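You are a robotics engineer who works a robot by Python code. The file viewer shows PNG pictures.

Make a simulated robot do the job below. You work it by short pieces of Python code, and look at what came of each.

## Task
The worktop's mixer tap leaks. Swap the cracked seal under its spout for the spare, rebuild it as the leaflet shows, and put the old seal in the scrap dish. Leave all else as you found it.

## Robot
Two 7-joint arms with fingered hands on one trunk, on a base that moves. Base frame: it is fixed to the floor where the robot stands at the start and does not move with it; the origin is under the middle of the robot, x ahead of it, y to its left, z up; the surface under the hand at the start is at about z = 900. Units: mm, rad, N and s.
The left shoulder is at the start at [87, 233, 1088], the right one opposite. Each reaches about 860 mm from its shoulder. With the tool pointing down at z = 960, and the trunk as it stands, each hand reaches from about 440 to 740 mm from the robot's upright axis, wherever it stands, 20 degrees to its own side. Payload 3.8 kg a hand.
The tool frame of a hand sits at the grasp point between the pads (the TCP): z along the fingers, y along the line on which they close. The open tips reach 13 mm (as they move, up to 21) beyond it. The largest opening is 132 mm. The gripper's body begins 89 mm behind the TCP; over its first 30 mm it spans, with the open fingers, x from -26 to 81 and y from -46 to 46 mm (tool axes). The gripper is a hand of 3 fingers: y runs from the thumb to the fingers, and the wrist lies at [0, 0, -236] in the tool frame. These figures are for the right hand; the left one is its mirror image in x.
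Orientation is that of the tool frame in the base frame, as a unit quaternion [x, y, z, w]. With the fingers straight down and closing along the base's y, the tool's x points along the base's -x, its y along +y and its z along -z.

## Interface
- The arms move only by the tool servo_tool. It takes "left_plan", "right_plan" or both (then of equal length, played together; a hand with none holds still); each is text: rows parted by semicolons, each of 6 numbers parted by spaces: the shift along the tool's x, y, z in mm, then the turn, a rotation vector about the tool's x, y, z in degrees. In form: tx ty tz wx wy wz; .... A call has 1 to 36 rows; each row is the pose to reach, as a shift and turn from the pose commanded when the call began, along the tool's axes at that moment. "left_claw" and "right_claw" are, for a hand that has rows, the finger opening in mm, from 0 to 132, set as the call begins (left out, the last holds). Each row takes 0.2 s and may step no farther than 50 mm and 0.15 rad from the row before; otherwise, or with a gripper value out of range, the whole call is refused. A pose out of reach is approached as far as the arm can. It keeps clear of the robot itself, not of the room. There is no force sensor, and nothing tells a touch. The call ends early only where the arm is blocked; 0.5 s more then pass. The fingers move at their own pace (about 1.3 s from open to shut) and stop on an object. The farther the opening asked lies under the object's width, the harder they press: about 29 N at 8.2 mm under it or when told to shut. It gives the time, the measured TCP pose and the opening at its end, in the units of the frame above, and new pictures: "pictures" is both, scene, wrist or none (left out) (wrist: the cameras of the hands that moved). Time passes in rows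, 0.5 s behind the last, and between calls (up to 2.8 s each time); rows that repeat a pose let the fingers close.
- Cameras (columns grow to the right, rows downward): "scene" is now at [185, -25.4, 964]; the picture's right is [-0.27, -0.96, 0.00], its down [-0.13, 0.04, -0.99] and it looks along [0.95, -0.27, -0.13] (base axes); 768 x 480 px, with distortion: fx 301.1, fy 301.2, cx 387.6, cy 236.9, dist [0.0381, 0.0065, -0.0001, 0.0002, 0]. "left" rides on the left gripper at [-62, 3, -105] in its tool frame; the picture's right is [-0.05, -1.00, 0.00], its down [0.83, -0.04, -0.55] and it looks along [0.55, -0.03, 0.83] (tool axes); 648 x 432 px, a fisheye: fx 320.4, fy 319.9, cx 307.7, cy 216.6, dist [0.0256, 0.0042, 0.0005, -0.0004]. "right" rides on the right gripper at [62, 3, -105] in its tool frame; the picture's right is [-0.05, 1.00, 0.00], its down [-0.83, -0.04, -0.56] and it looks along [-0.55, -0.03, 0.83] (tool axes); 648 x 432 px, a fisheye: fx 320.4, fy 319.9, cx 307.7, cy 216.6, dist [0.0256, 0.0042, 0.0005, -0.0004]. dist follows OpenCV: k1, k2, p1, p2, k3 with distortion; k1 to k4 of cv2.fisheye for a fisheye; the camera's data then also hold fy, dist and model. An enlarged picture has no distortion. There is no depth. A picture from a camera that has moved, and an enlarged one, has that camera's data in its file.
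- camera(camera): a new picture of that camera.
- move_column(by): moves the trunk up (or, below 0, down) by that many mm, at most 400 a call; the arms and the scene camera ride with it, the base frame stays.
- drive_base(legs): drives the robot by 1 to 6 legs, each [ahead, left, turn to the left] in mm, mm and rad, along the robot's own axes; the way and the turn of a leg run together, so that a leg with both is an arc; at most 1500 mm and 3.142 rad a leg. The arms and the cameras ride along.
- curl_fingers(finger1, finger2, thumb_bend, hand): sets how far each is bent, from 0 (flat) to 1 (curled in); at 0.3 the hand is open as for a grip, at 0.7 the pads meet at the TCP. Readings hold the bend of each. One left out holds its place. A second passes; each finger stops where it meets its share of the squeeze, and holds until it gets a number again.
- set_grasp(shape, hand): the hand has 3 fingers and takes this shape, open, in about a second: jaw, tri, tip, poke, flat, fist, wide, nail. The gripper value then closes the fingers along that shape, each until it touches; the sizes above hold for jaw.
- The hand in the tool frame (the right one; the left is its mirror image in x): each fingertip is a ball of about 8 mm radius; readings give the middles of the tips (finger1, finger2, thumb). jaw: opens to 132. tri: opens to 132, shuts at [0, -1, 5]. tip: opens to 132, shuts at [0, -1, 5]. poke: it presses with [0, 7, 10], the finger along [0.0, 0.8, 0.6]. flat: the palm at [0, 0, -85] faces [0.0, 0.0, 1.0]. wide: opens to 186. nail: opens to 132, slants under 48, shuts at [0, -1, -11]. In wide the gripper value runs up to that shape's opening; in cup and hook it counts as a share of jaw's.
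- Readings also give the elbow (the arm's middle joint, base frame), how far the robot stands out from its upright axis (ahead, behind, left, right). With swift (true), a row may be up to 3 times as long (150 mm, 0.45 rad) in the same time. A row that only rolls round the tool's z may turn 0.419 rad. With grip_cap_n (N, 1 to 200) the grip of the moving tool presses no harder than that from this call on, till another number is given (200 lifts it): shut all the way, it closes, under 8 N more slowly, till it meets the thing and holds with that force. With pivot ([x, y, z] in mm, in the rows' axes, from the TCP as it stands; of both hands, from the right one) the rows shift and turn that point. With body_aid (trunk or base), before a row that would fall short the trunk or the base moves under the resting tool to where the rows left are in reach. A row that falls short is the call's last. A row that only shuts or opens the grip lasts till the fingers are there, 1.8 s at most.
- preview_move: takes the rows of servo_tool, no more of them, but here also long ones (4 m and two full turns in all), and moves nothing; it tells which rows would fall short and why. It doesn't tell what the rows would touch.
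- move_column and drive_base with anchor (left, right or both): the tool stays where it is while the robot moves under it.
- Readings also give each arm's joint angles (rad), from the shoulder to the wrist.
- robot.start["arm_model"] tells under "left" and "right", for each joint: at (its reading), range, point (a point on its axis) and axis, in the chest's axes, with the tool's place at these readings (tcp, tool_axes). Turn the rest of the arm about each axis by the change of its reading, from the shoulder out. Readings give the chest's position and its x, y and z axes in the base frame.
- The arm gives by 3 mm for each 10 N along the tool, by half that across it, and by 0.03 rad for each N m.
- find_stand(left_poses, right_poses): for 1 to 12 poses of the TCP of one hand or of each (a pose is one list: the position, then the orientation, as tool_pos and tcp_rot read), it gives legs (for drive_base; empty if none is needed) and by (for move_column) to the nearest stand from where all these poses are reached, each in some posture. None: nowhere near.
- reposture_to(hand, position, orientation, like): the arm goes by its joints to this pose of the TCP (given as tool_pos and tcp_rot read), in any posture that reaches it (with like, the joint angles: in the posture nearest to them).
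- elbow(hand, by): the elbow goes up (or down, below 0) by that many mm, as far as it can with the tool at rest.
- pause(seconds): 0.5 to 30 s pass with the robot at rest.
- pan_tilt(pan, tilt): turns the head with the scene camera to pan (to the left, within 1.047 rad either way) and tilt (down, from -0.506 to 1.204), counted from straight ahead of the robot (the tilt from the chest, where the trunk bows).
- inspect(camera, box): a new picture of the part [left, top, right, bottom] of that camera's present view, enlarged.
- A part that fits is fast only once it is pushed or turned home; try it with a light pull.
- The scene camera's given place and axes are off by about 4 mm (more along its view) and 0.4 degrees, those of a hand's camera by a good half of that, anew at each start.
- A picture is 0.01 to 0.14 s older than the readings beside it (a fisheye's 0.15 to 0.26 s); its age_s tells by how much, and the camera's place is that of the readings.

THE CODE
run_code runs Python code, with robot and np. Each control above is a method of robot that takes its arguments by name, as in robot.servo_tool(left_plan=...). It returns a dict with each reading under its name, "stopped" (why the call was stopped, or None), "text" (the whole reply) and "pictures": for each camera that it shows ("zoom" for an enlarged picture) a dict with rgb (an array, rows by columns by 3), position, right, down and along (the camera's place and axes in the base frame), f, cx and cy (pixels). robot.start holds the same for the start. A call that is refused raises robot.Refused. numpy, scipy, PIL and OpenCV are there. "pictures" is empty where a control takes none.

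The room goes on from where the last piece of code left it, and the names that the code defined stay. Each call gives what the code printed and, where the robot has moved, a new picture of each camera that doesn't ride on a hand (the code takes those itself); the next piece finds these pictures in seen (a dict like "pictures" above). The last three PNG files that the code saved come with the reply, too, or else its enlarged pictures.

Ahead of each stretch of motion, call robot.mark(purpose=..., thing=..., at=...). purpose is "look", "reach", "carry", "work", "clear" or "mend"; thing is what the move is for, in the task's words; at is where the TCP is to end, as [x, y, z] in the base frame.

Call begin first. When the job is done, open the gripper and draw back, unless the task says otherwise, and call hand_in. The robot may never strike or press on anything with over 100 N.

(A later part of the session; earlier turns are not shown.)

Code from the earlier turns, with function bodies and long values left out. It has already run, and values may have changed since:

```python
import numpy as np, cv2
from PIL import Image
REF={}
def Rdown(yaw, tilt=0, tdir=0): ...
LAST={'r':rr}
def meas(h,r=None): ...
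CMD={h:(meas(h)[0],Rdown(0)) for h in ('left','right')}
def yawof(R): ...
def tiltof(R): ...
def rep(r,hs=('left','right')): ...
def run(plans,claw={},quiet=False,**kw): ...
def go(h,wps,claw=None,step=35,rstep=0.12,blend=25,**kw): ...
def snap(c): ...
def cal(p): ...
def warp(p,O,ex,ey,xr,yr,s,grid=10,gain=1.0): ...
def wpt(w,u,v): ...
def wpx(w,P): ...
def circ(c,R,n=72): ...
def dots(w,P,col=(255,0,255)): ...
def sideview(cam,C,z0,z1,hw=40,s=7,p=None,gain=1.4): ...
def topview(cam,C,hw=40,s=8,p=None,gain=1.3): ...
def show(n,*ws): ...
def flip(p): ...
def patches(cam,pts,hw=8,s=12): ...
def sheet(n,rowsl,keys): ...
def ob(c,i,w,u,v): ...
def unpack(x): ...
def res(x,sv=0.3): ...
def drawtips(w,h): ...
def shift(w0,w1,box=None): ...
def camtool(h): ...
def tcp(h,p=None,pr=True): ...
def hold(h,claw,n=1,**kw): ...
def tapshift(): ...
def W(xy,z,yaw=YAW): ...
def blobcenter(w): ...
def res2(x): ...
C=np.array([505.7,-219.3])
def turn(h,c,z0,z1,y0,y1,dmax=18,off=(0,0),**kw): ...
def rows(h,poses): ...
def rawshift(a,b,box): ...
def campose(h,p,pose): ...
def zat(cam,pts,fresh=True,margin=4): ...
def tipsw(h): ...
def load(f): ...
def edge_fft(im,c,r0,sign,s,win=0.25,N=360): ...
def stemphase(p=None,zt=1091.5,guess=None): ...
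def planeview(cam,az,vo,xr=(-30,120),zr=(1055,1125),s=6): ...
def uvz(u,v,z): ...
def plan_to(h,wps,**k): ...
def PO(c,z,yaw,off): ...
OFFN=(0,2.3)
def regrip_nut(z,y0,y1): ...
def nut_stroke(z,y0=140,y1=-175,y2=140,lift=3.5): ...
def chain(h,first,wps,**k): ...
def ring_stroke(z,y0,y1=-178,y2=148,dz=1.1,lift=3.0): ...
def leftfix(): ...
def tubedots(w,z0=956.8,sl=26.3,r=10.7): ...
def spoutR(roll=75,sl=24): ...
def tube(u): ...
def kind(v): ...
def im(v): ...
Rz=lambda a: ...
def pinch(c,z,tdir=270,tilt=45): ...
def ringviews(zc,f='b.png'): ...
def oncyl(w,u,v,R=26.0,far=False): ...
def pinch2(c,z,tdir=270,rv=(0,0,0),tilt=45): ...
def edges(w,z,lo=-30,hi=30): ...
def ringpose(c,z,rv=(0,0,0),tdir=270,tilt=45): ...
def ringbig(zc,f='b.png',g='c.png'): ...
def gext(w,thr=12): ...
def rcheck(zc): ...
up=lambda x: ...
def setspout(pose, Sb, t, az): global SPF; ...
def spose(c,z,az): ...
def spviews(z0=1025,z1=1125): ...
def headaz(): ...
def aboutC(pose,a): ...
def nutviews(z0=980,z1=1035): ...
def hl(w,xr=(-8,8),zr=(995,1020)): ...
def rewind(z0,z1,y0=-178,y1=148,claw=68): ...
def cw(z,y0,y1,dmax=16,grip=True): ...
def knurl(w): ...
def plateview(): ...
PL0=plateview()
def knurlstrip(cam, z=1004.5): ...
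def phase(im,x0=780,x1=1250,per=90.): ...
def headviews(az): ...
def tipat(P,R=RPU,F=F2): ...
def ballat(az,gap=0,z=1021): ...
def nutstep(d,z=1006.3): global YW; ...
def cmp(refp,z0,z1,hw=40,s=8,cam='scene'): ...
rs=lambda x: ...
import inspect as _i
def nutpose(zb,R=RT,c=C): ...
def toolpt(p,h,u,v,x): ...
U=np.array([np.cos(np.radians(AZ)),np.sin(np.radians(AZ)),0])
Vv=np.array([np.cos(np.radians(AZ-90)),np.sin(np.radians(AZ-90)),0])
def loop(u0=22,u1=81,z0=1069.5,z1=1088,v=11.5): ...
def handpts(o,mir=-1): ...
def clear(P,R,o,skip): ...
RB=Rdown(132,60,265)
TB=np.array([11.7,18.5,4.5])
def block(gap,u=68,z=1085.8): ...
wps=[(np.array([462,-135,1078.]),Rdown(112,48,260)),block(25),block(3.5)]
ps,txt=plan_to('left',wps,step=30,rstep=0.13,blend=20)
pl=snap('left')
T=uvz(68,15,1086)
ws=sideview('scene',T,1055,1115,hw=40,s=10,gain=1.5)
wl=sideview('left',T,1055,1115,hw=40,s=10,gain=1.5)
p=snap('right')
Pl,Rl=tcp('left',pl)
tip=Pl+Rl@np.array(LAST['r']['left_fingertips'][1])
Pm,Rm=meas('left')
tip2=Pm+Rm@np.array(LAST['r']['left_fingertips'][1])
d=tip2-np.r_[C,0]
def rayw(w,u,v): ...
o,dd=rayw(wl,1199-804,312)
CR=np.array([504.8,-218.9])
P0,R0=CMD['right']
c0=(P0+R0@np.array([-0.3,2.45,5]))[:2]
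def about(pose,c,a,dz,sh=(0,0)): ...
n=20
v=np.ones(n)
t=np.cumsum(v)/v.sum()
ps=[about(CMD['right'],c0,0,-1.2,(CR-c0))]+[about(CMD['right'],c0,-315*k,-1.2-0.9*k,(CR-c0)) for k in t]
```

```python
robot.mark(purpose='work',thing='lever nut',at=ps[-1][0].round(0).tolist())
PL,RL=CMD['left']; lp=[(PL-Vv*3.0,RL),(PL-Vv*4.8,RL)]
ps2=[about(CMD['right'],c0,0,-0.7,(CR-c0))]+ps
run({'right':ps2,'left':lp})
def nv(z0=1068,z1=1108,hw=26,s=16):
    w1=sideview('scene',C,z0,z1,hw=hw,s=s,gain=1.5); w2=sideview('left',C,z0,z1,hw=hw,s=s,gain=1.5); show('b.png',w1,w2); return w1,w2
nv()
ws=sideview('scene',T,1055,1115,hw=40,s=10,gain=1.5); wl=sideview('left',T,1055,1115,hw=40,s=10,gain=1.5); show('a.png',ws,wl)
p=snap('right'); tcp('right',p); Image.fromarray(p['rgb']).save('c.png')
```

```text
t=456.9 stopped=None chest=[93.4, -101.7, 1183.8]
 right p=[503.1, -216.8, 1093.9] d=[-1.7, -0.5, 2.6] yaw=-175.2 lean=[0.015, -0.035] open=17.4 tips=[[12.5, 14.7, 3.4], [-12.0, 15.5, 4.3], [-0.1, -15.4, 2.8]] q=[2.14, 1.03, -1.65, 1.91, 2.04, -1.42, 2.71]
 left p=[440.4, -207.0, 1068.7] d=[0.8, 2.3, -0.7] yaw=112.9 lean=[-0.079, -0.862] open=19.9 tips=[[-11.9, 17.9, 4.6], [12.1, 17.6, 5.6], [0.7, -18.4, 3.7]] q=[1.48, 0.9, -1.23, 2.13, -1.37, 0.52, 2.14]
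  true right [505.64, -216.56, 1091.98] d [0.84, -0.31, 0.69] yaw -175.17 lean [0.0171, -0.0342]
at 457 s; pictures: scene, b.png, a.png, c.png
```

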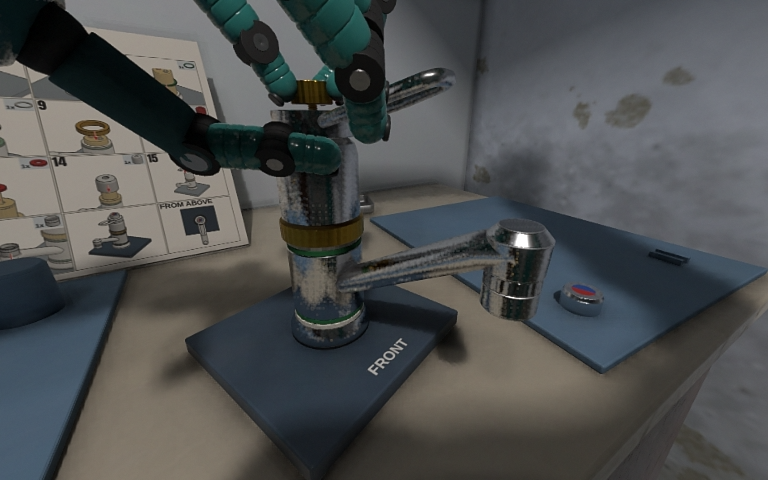

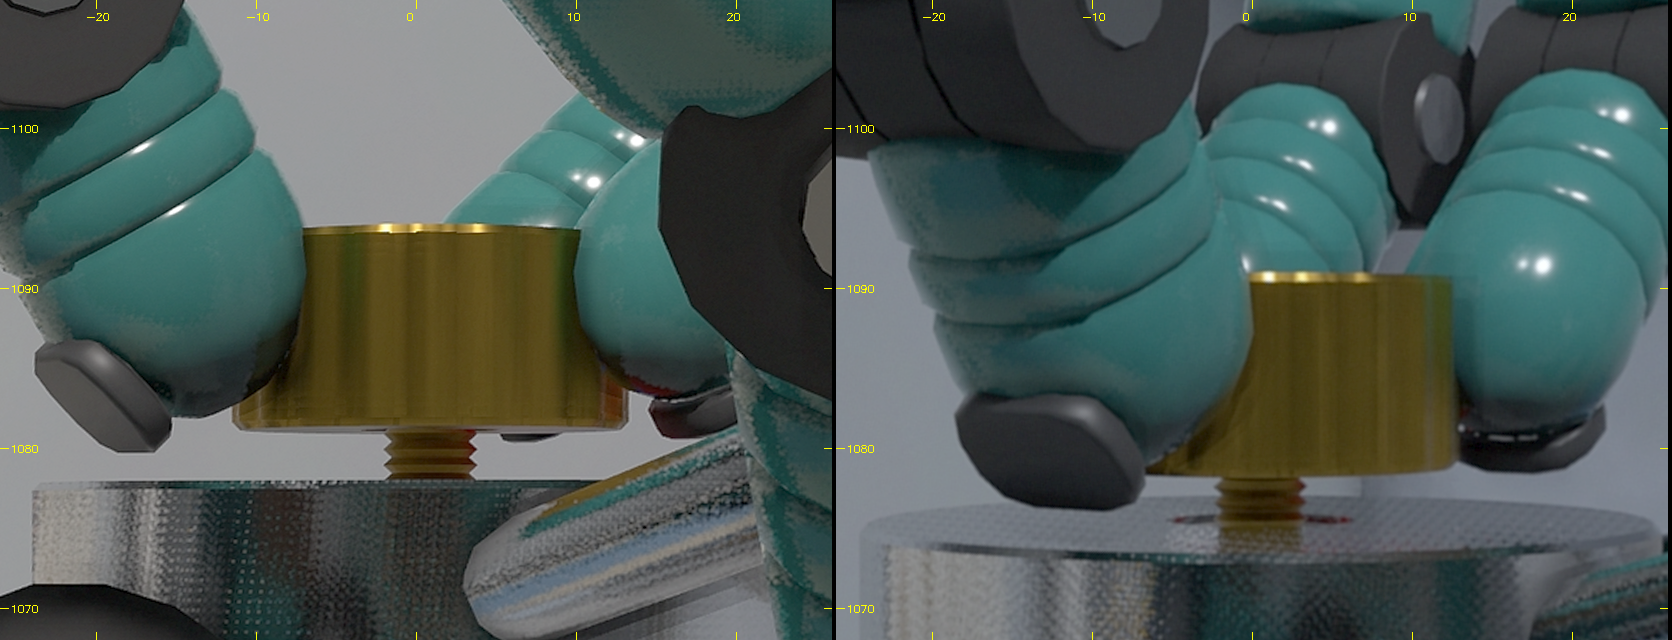

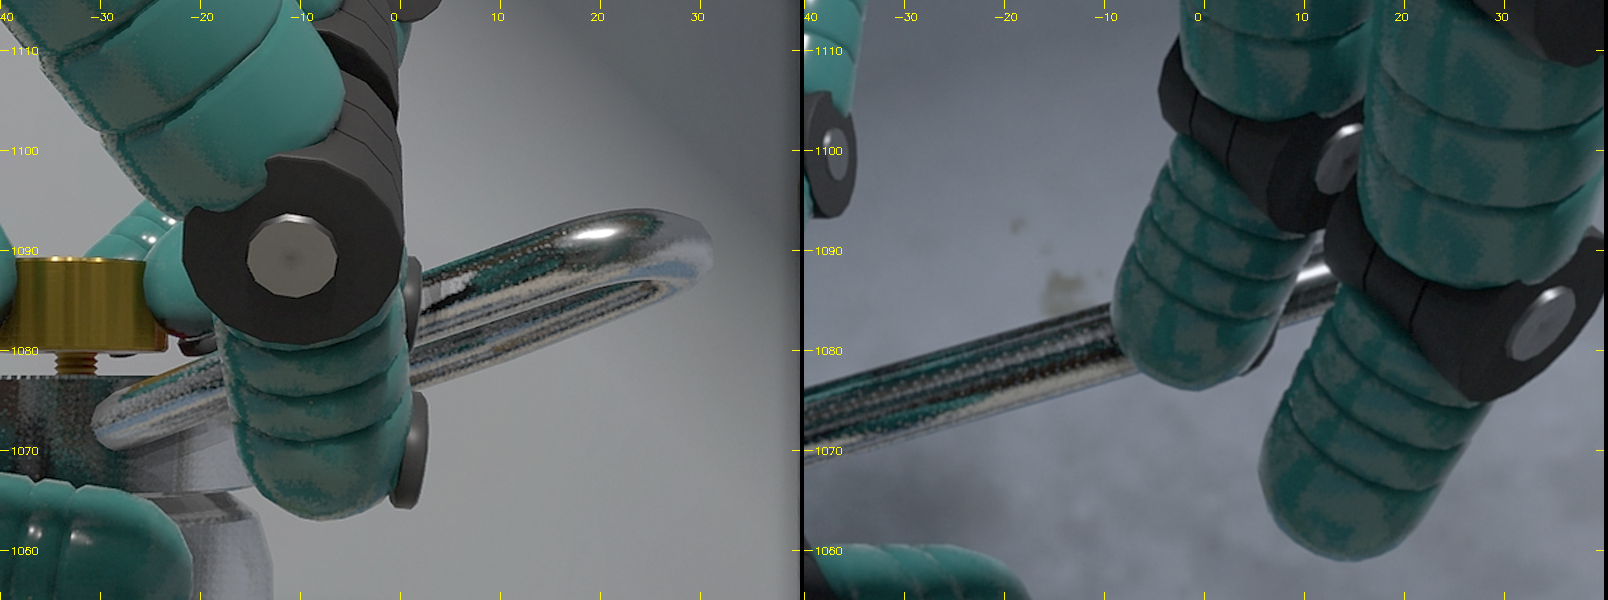

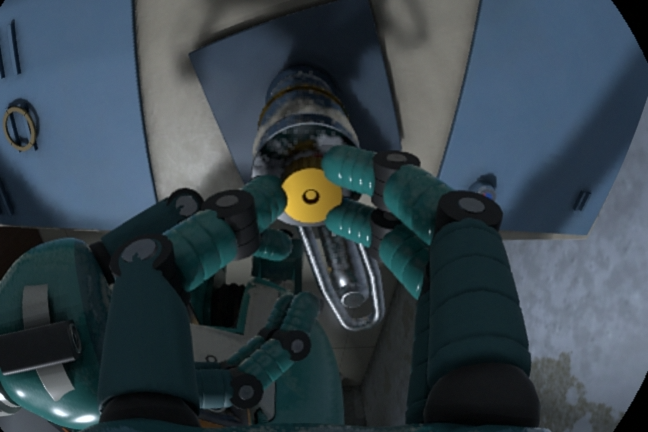

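```python
CR=np.array([505.0,-218.9])
def cwstroke(z,y1=-175,ystart=140,dz=None,zr=None):
    y0=yawof(CMD['right'][1]); zr=z+1.0 if zr is None else zr
    P,R=CMD['right']
    ps=[(P+[0,0,0.2],R),PO(CR,zr,y0,(0,1.5))]+turn('right',CR,zr+0.3,zr,y0,ystart,off=(0,1.0),dmax=23)
    run({'right':ps},{'right':30},quiet=True)
    r=run({'right':[PO(CR,z,ystart,OFFN)]*4},{'right':8},quiet=True); print(r['right_opening'],r['right_fingertips'])
    dz=(ystart-y1)/360 if dz is None else dz
    run({'right':turn('right',CR,z,z-dz,ystart,y1,off=OFFN,dmax=16)})
cwstroke(1092.3)
w1,_=nv()
```

```text
20.0 [[11.6, 16.0, 3.8], [-11.9, 16.8, 4.3], [0.0, -14.2, 1.6]]
t=467.8 stopped=None chest=[92.9, -101.6, 1182.4]
 right p=[504.6, -216.8, 1092.0] d=[-0.2, -0.2, 0.6] yaw=-175.0 lean=[0.002, -0.002] open=19.5 tips=[[11.6, 16.0, 3.8], [-11.9, 16.8, 4.3], [0.1, -14.1, 2.2]] q=[2.12, 1.05, -1.63, 1.91, 2.05, -1.4, 2.69]
at 468 s; pictures: scene, b.png
```

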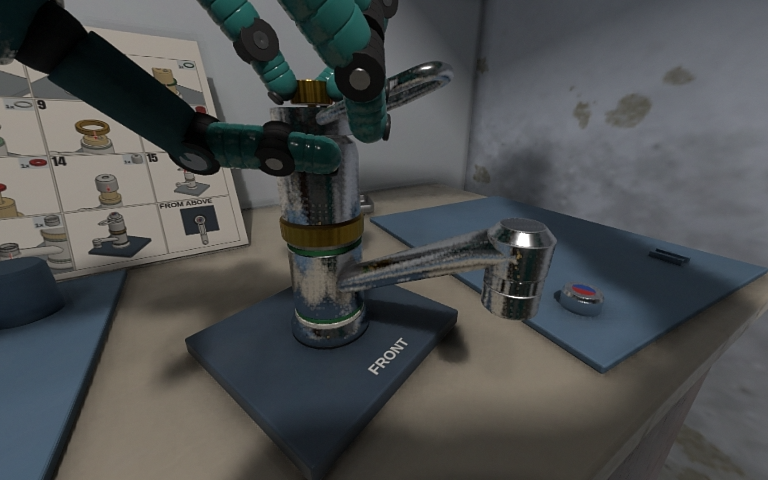

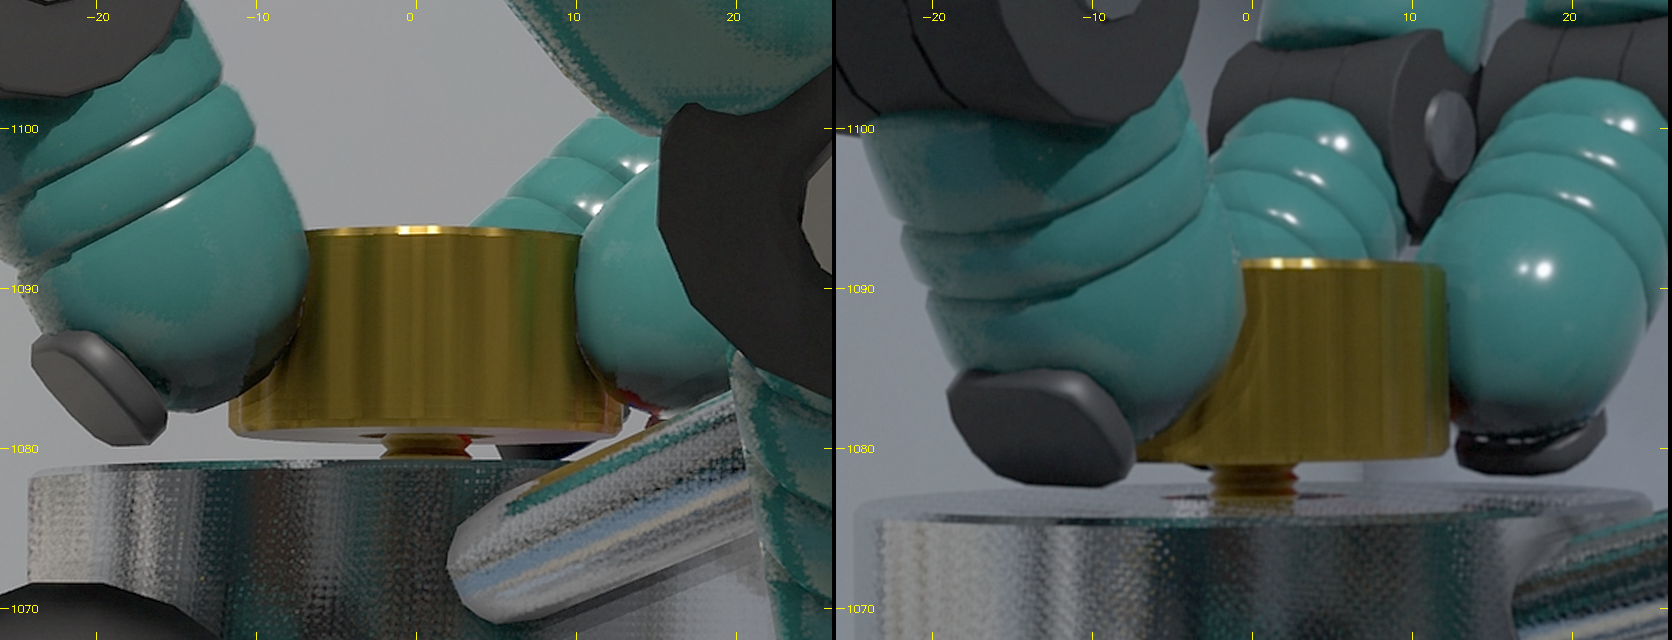

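```python
print(LAST['r']['left_fingertips'],LAST['r']['left_tool_pos'])
ws2=sideview('scene',T,1055,1115,hw=40,s=10,gain=1.5); wl2=sideview('left',T,1055,1115,hw=40,s=10,gain=1.5); show('a.png',ws2,wl2)
a1=sideview('scene',C,1000,1100,hw=40,s=8,gain=1.5,p=REF['A1']); a2=sideview('scene',C,1000,1100,hw=40,s=8,gain=1.5); a3=sideview('left',C,1000,1100,hw=40,s=8,gain=1.5); show('b.png',a1,a2,a3)
p=snap('right'); tcp('right',p); tcp('left'); w=topview('right',uvz(45,0,1085),hw=60,s=8); show('c.png',w)
```

```text
[[-11.9, 17.9, 4.6], [12.1, 17.6, 5.6], [0.7, -18.4, 3.7]] [440.2, -206.8, 1068.2]
  true right [506.29, -217.61, 1089.57] d [1.49, -1.0, -1.86] yaw -174.79 lean [0.007, 0.0016]
  true left [438.65, -207.73, 1069.32] d [-0.96, 1.59, -0.11] yaw 112.86 lean [-0.0803, -0.8616]
at 468 s; pictures: a.png, b.png, c.png
```

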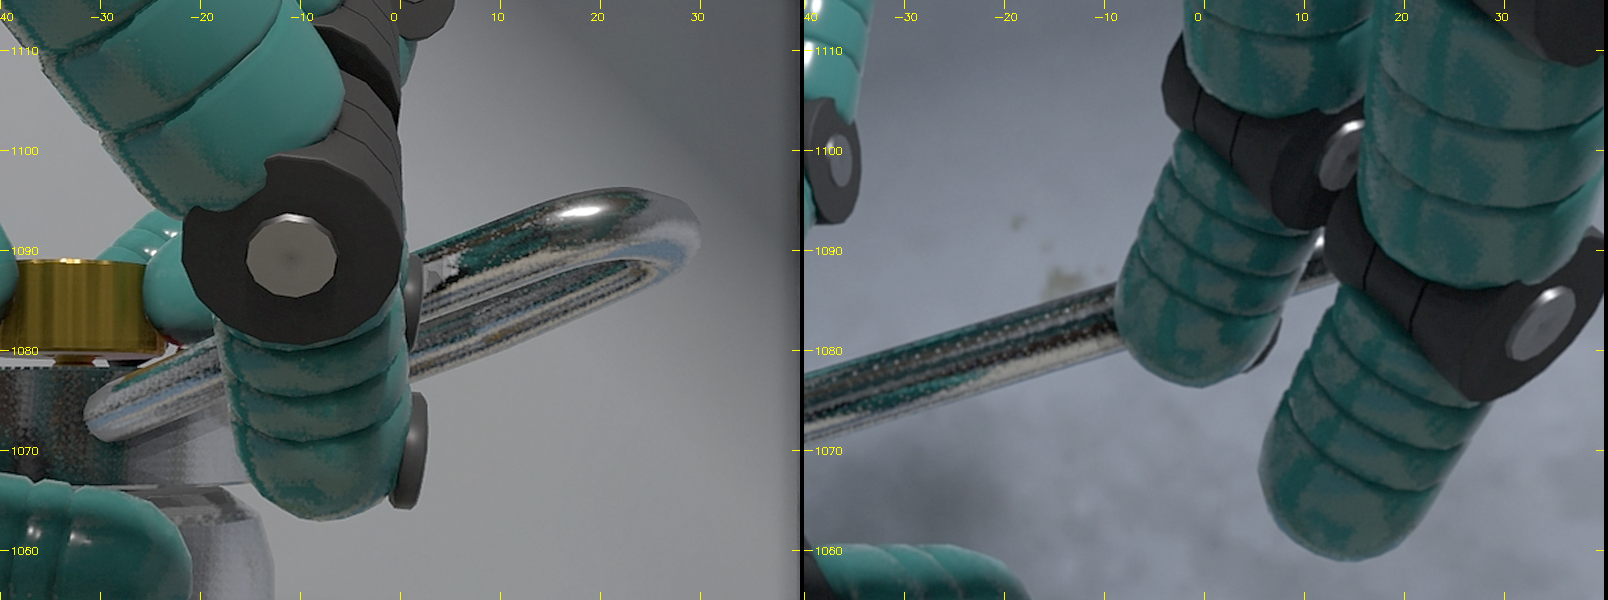

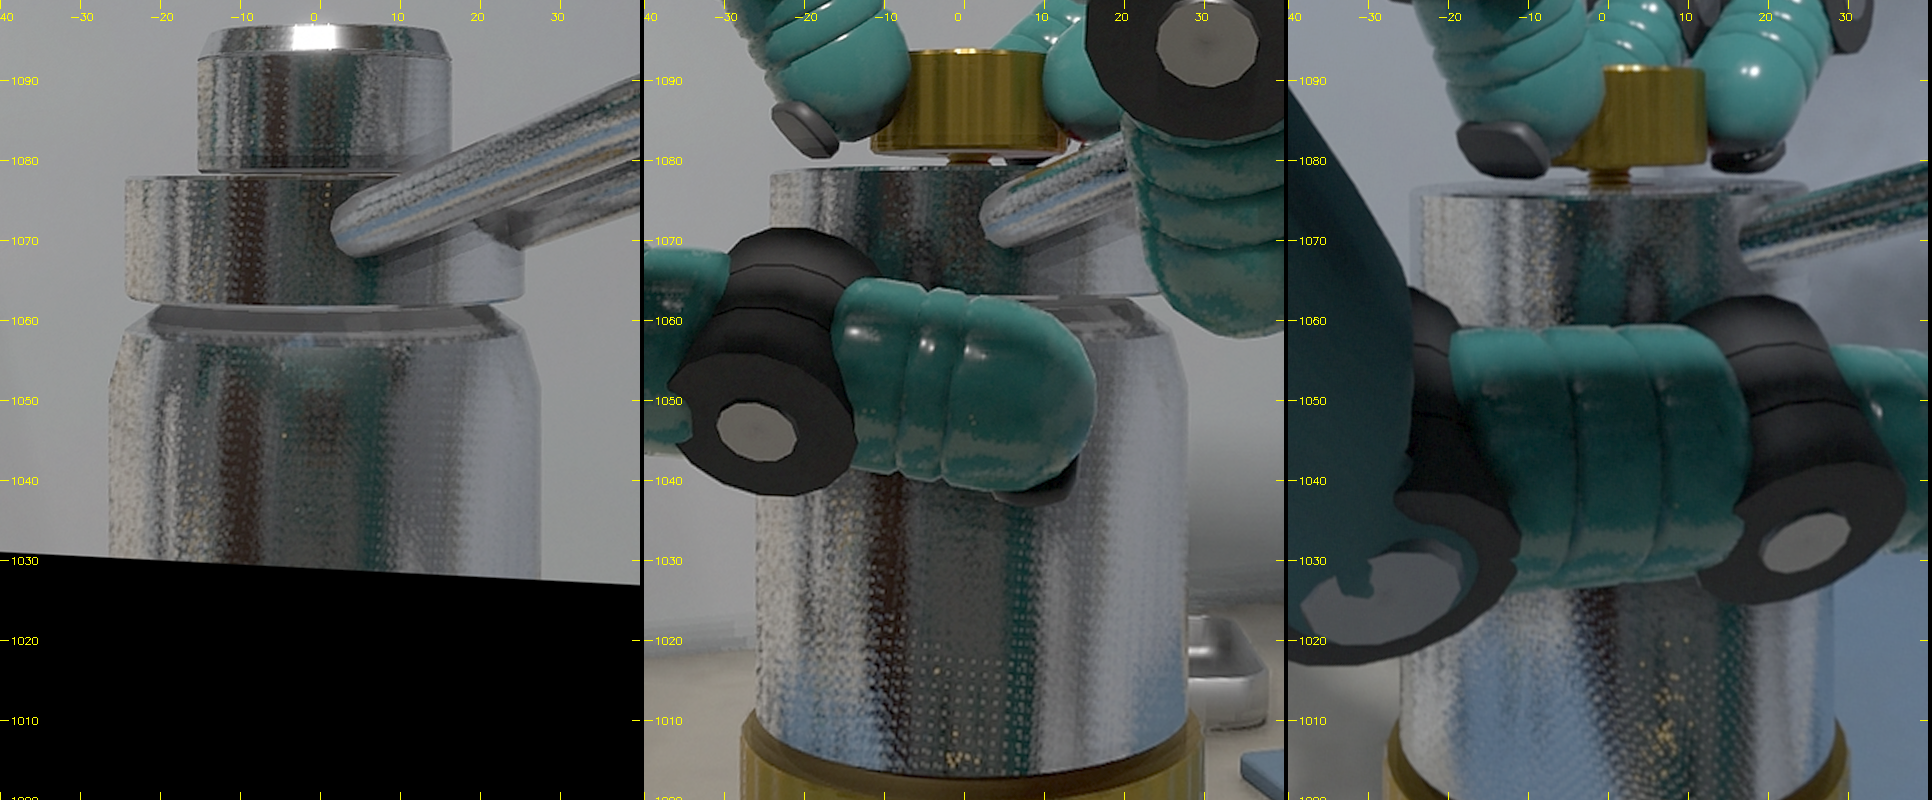

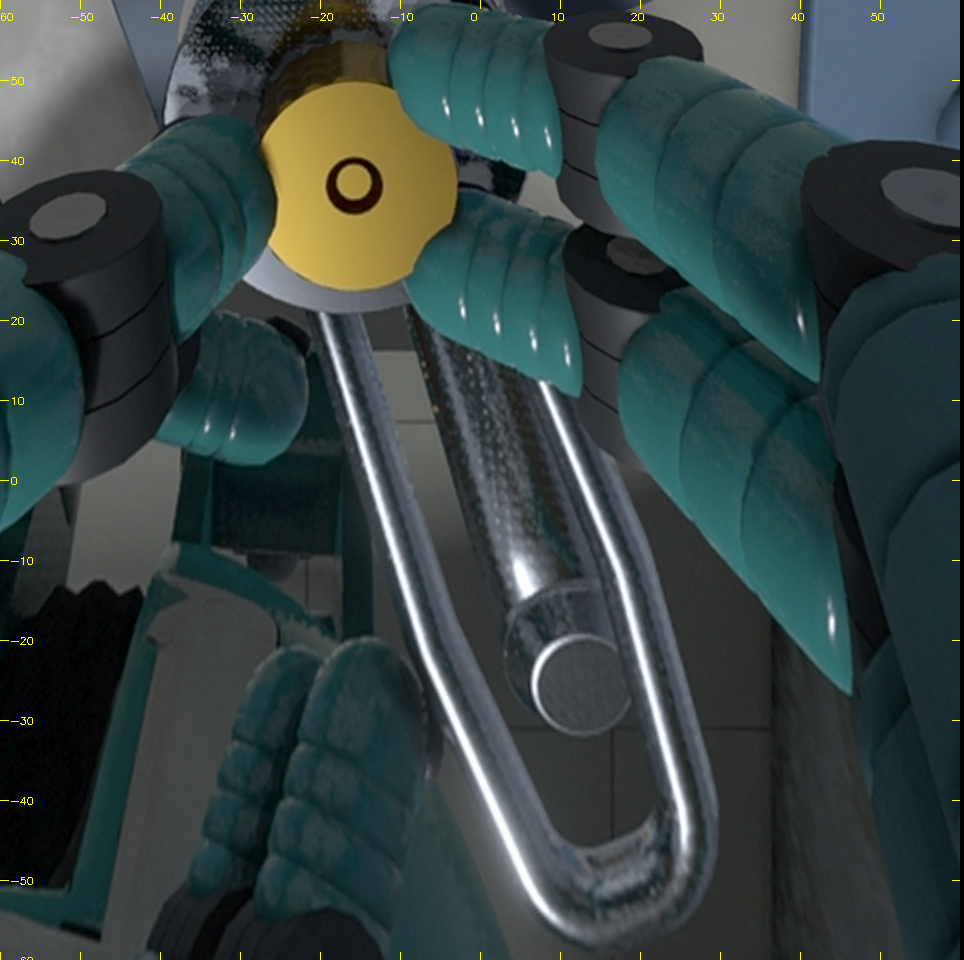

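```python
rd=REF['ring_done']; print(type(rd), rd.keys() if isinstance(rd,dict) else len(rd))
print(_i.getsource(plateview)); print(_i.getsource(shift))
for k in ['A1','A2','A3']:
    q=REF[k]; print(k,q['rgb'].shape,q['position'],q['f'])
a1=sideview('scene',C,965,1045,hw=40,s=8,gain=1.5,p=REF['A2']); a2=sideview('scene',C,965,1045,hw=40,s=8,gain=1.5)
a3=sideview('scene',C,965,1045,hw=40,s=8,gain=1.5,p=rd['src'] if 'src' in rd else rd); show('b.png',a1,a3,a2)
print(ws['src']['position'],ws2['src']['position'],ws['src']['along'],ws2['src']['along'])
b1=sideview('scene',C,1040,1100,hw=30,s=12,gain=1.5,p=ws['src']); b2=sideview('scene',C,1040,1100,hw=30,s=12,gain=1.5,p=ws2['src']); show('a.png',b1,b2)
```

```text
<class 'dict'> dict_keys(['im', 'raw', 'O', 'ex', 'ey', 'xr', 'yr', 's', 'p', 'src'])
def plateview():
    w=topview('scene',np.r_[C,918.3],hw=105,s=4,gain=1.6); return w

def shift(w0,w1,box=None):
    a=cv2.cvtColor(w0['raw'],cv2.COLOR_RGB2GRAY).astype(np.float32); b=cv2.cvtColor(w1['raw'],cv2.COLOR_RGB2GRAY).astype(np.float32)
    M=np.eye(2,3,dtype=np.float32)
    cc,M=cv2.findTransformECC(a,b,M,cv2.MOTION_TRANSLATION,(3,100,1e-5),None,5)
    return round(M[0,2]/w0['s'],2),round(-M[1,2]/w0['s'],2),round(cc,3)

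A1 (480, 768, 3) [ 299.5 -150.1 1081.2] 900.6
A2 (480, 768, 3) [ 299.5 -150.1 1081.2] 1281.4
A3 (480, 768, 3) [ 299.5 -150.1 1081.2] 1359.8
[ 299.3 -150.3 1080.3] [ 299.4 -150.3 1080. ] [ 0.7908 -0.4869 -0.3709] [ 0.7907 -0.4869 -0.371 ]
at 468 s; pictures: b.png, a.png
```

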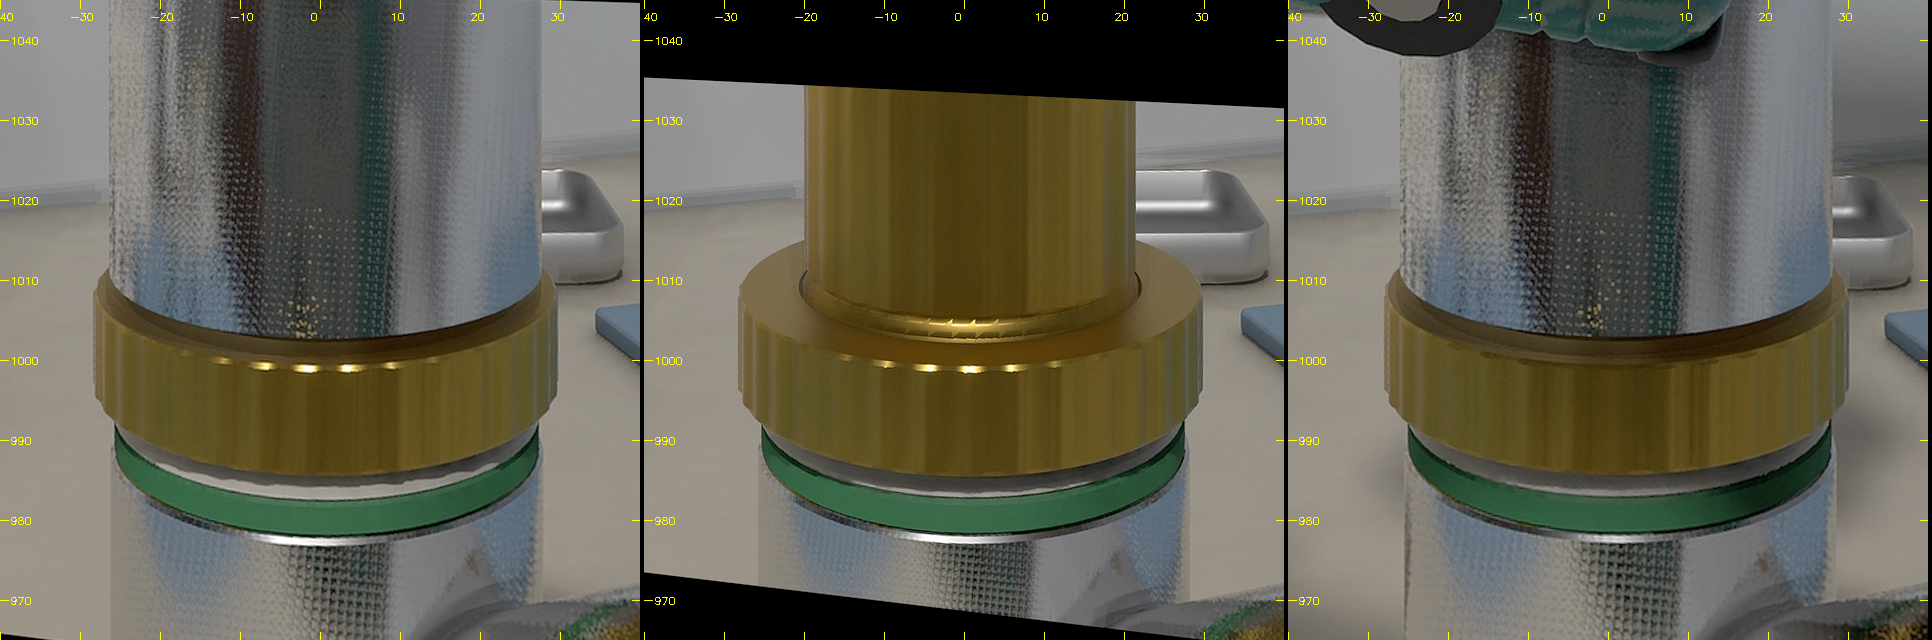

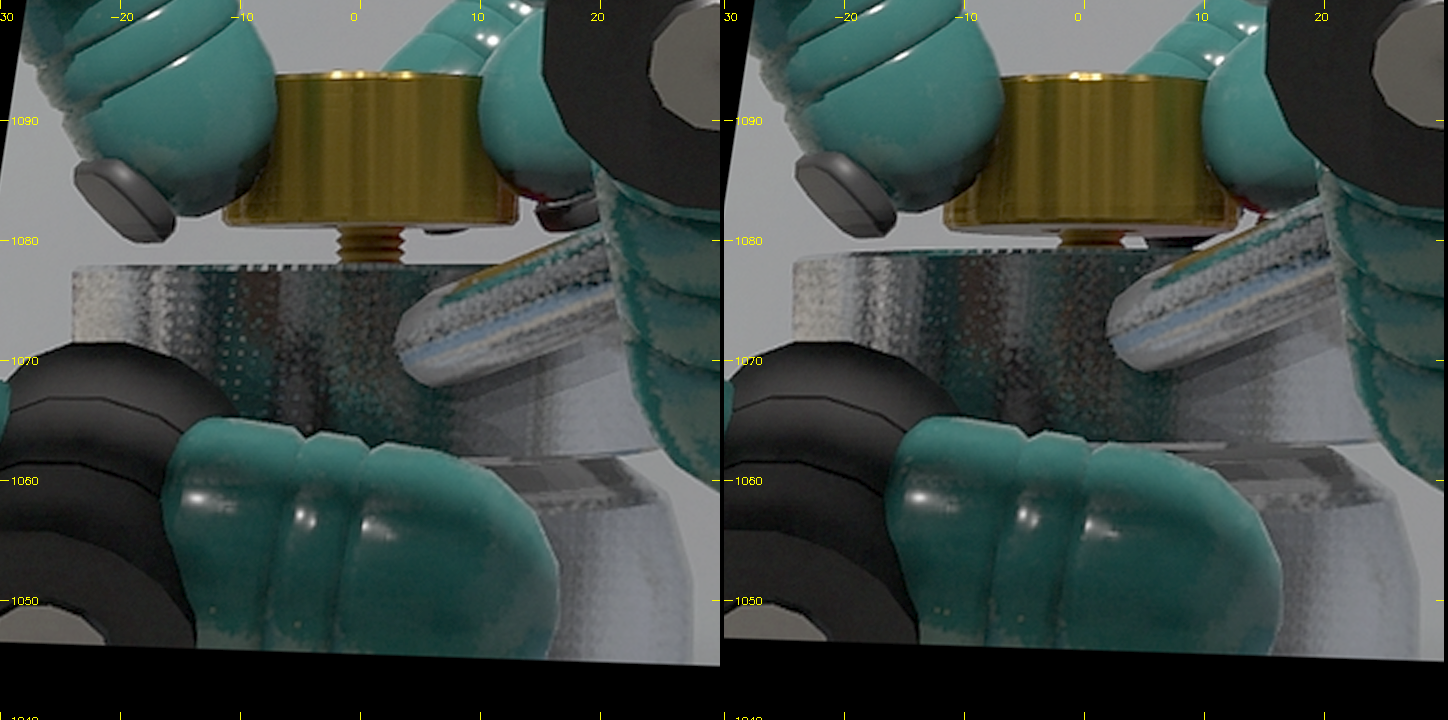

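```python
def rewindN(zr,ystart=140,claw=30):
    y0=yawof(CMD['right'][1]); P,R=CMD['right']
    ps=[(P+[0,0,0.2],R),PO(CR,zr,y0,(0,1.5))]+turn('right',CR,zr+0.3,zr,y0,ystart,off=(0,1.0),dmax=23)
    run({'right':ps},{'right':claw})
rewindN(1093.3)
nv(); tcp('right')
ws2=sideview('scene',T,1055,1115,hw=40,s=10,gain=1.5); wl2=sideview('left',T,1055,1115,hw=40,s=10,gain=1.5); show('a.png',ws2,wl2)
```

```text
t=472.4 stopped=None chest=[92.4, -101.7, 1182.7]
 right p=[505.5, -218.7, 1095.0] d=[-0.1, -0.6, 1.7] yaw=140.2 lean=[-0.002, 0.001] open=29.4 tips=[[12.2, 22.8, 4.9], [-12.2, 23.1, 5.2], [0.1, -23.2, 3.4]] q=[1.67, 0.96, -1.02, 1.9, 1.82, -1.79, -2.67]
  true right [507.32, -218.9, 1094.37] d [1.68, -0.77, 1.07] yaw 140.23 lean [0.0029, 0.0001]
at 472 s; pictures: scene, b.png, a.png
```

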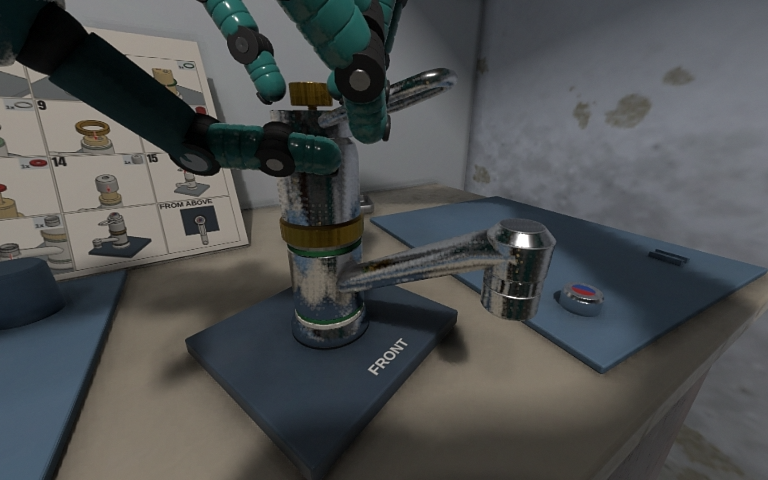

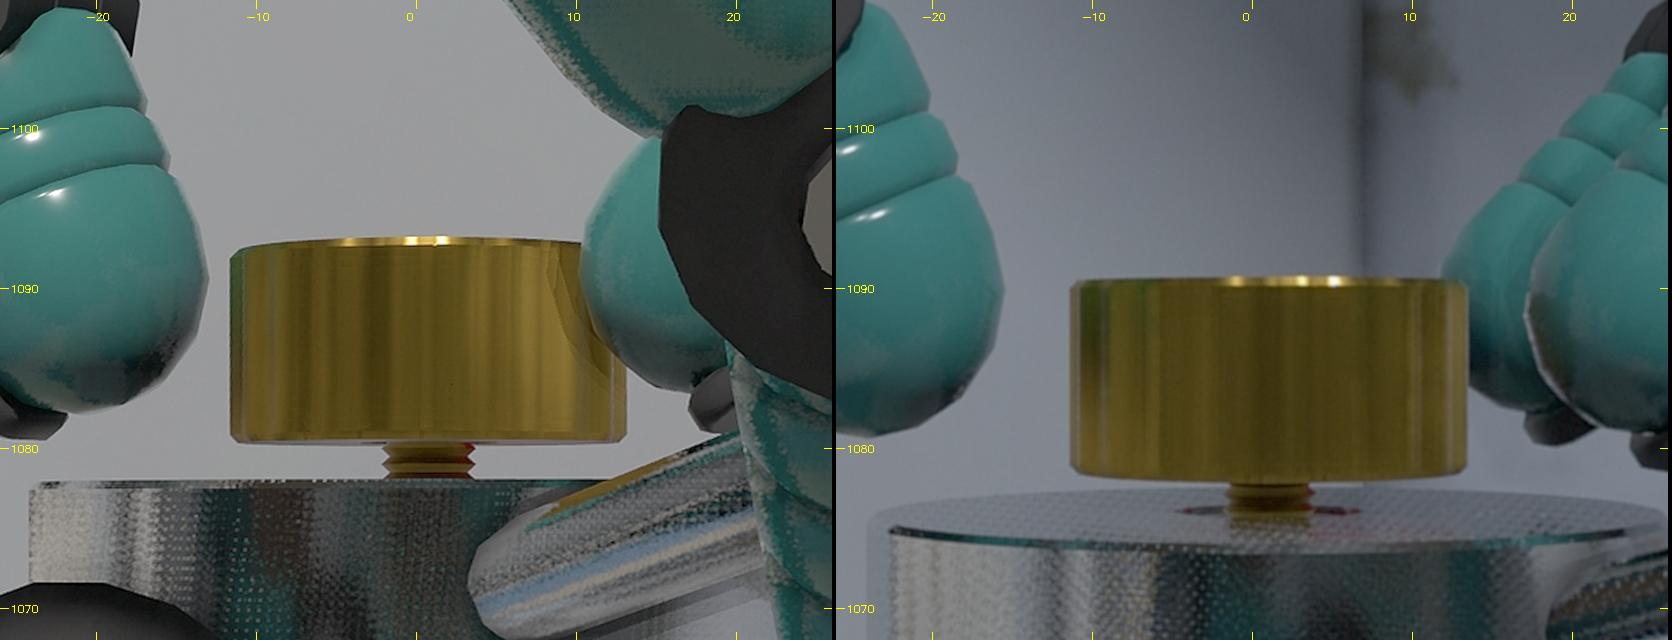

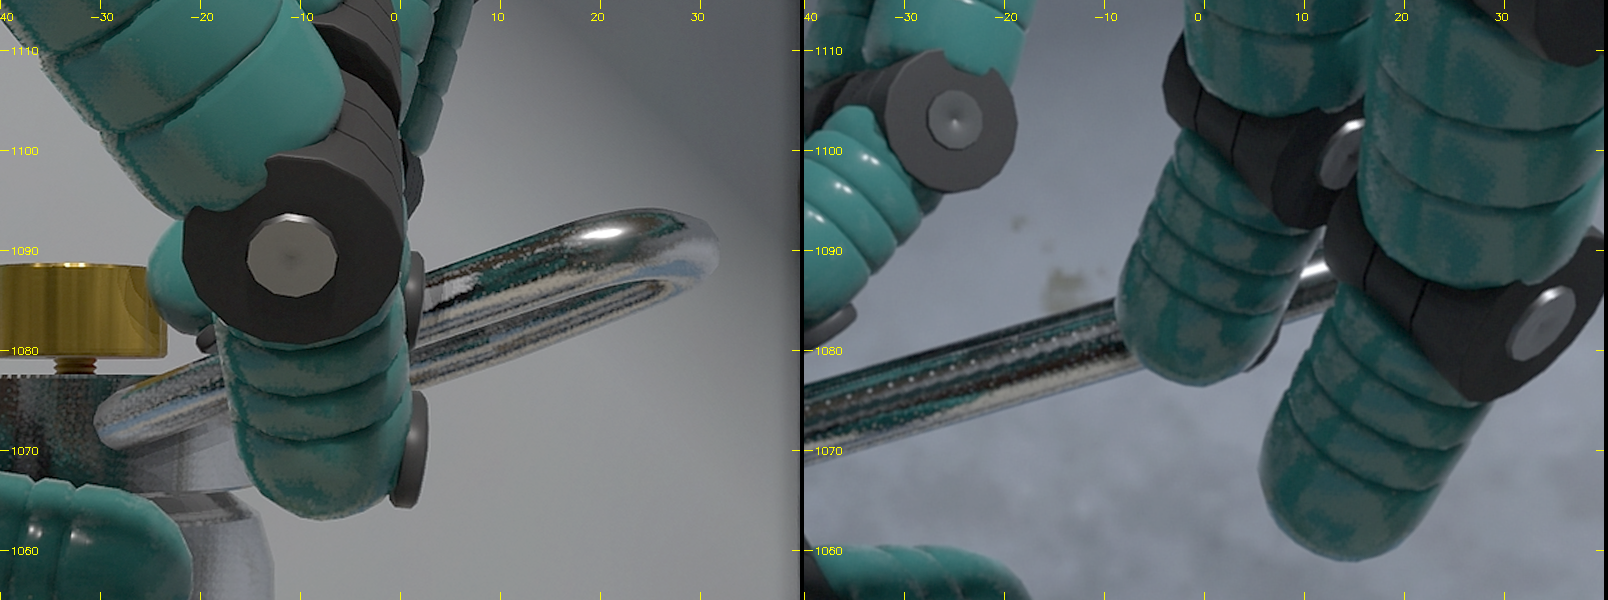

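```python
def closeturn(z,dz,ystart=140,y1=-175,dmax=16):
    r=run({'right':[PO(CR,z+0.6,ystart,OFFN)]+[PO(CR,z,ystart,OFFN)]*3},{'right':8},quiet=True); print(r['right_opening'],r['right_fingertips'])
    run({'right':turn('right',CR,z,z-dz,ystart,y1,off=OFFN,dmax=dmax)})
closeturn(1091.0,1.2)
nv(); tcp('right')
```

```text
17.2 [[12.0, 14.3, 4.6], [-11.3, 17.1, 4.6], [0.1, -15.3, 2.6]]
t=478.2 stopped=None chest=[93.0, -101.0, 1184.4]
 right p=[504.9, -218.1, 1091.0] d=[0.1, -1.5, 1.2] yaw=-175.1 lean=[0.004, -0.004] open=17.1 tips=[[12.0, 14.3, 4.6], [-11.3, 17.1, 4.6], [0.1, -14.1, 2.6]] q=[2.08, 1.04, -1.6, 1.91, 2.03, -1.43, 2.7]
  true right [506.05, -217.62, 1089.93] d [1.25, -1.01, 0.13] yaw -174.98 lean [0.0029, -0.0043]
at 478 s; pictures: scene, b.png
```

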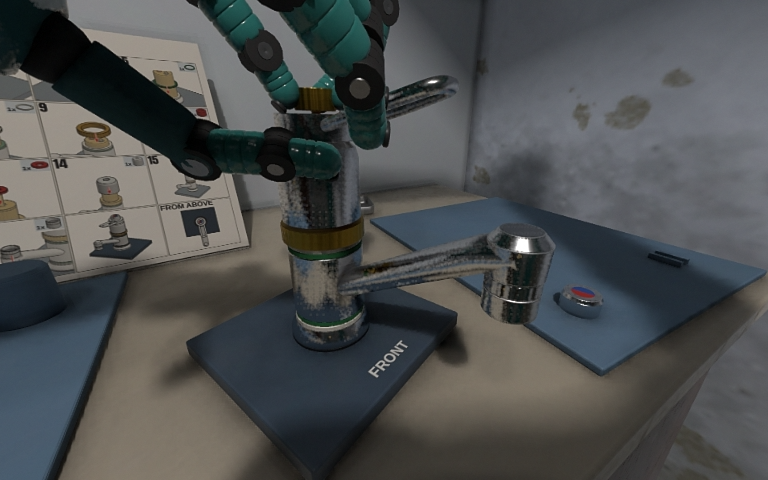

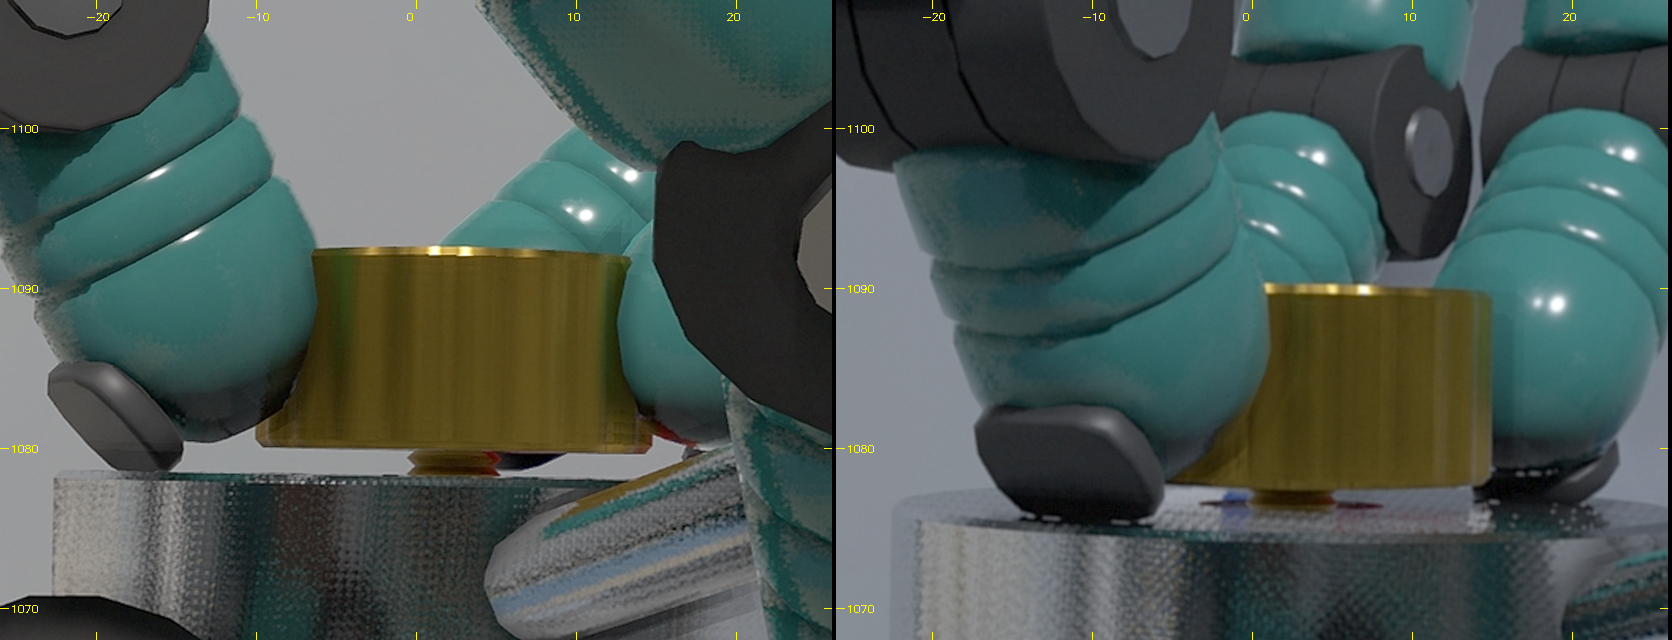

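```python
CR=np.array([505.4,-218.7])
rewindN(1092.6)
nv(); tcp('right')
PV=plateview(); print('plate',shift(PL0,PV)); show('a.png',PL0,PV)
```

```text
t=482.9 stopped=None chest=[93.1, -100.7, 1184.0]
 right p=[505.5, -218.9, 1092.0] d=[-0.5, -1.0, -0.6] yaw=140.2 lean=[0.002, -0.001] open=29.8 tips=[[12.3, 23.3, 4.7], [-12.2, 22.9, 4.5], [-0.2, -24.7, 4.0]] q=[1.66, 0.95, -1.02, 1.9, 1.81, -1.79, -2.68]
  true right [507.45, -218.97, 1092.74] d [1.4, -1.04, 0.14] yaw 140.41 lean [0.0034, -0.0002]
plate (np.float32(0.31), np.float32(-0.11), 0.874)
at 483 s; pictures: scene, b.png, a.png
```

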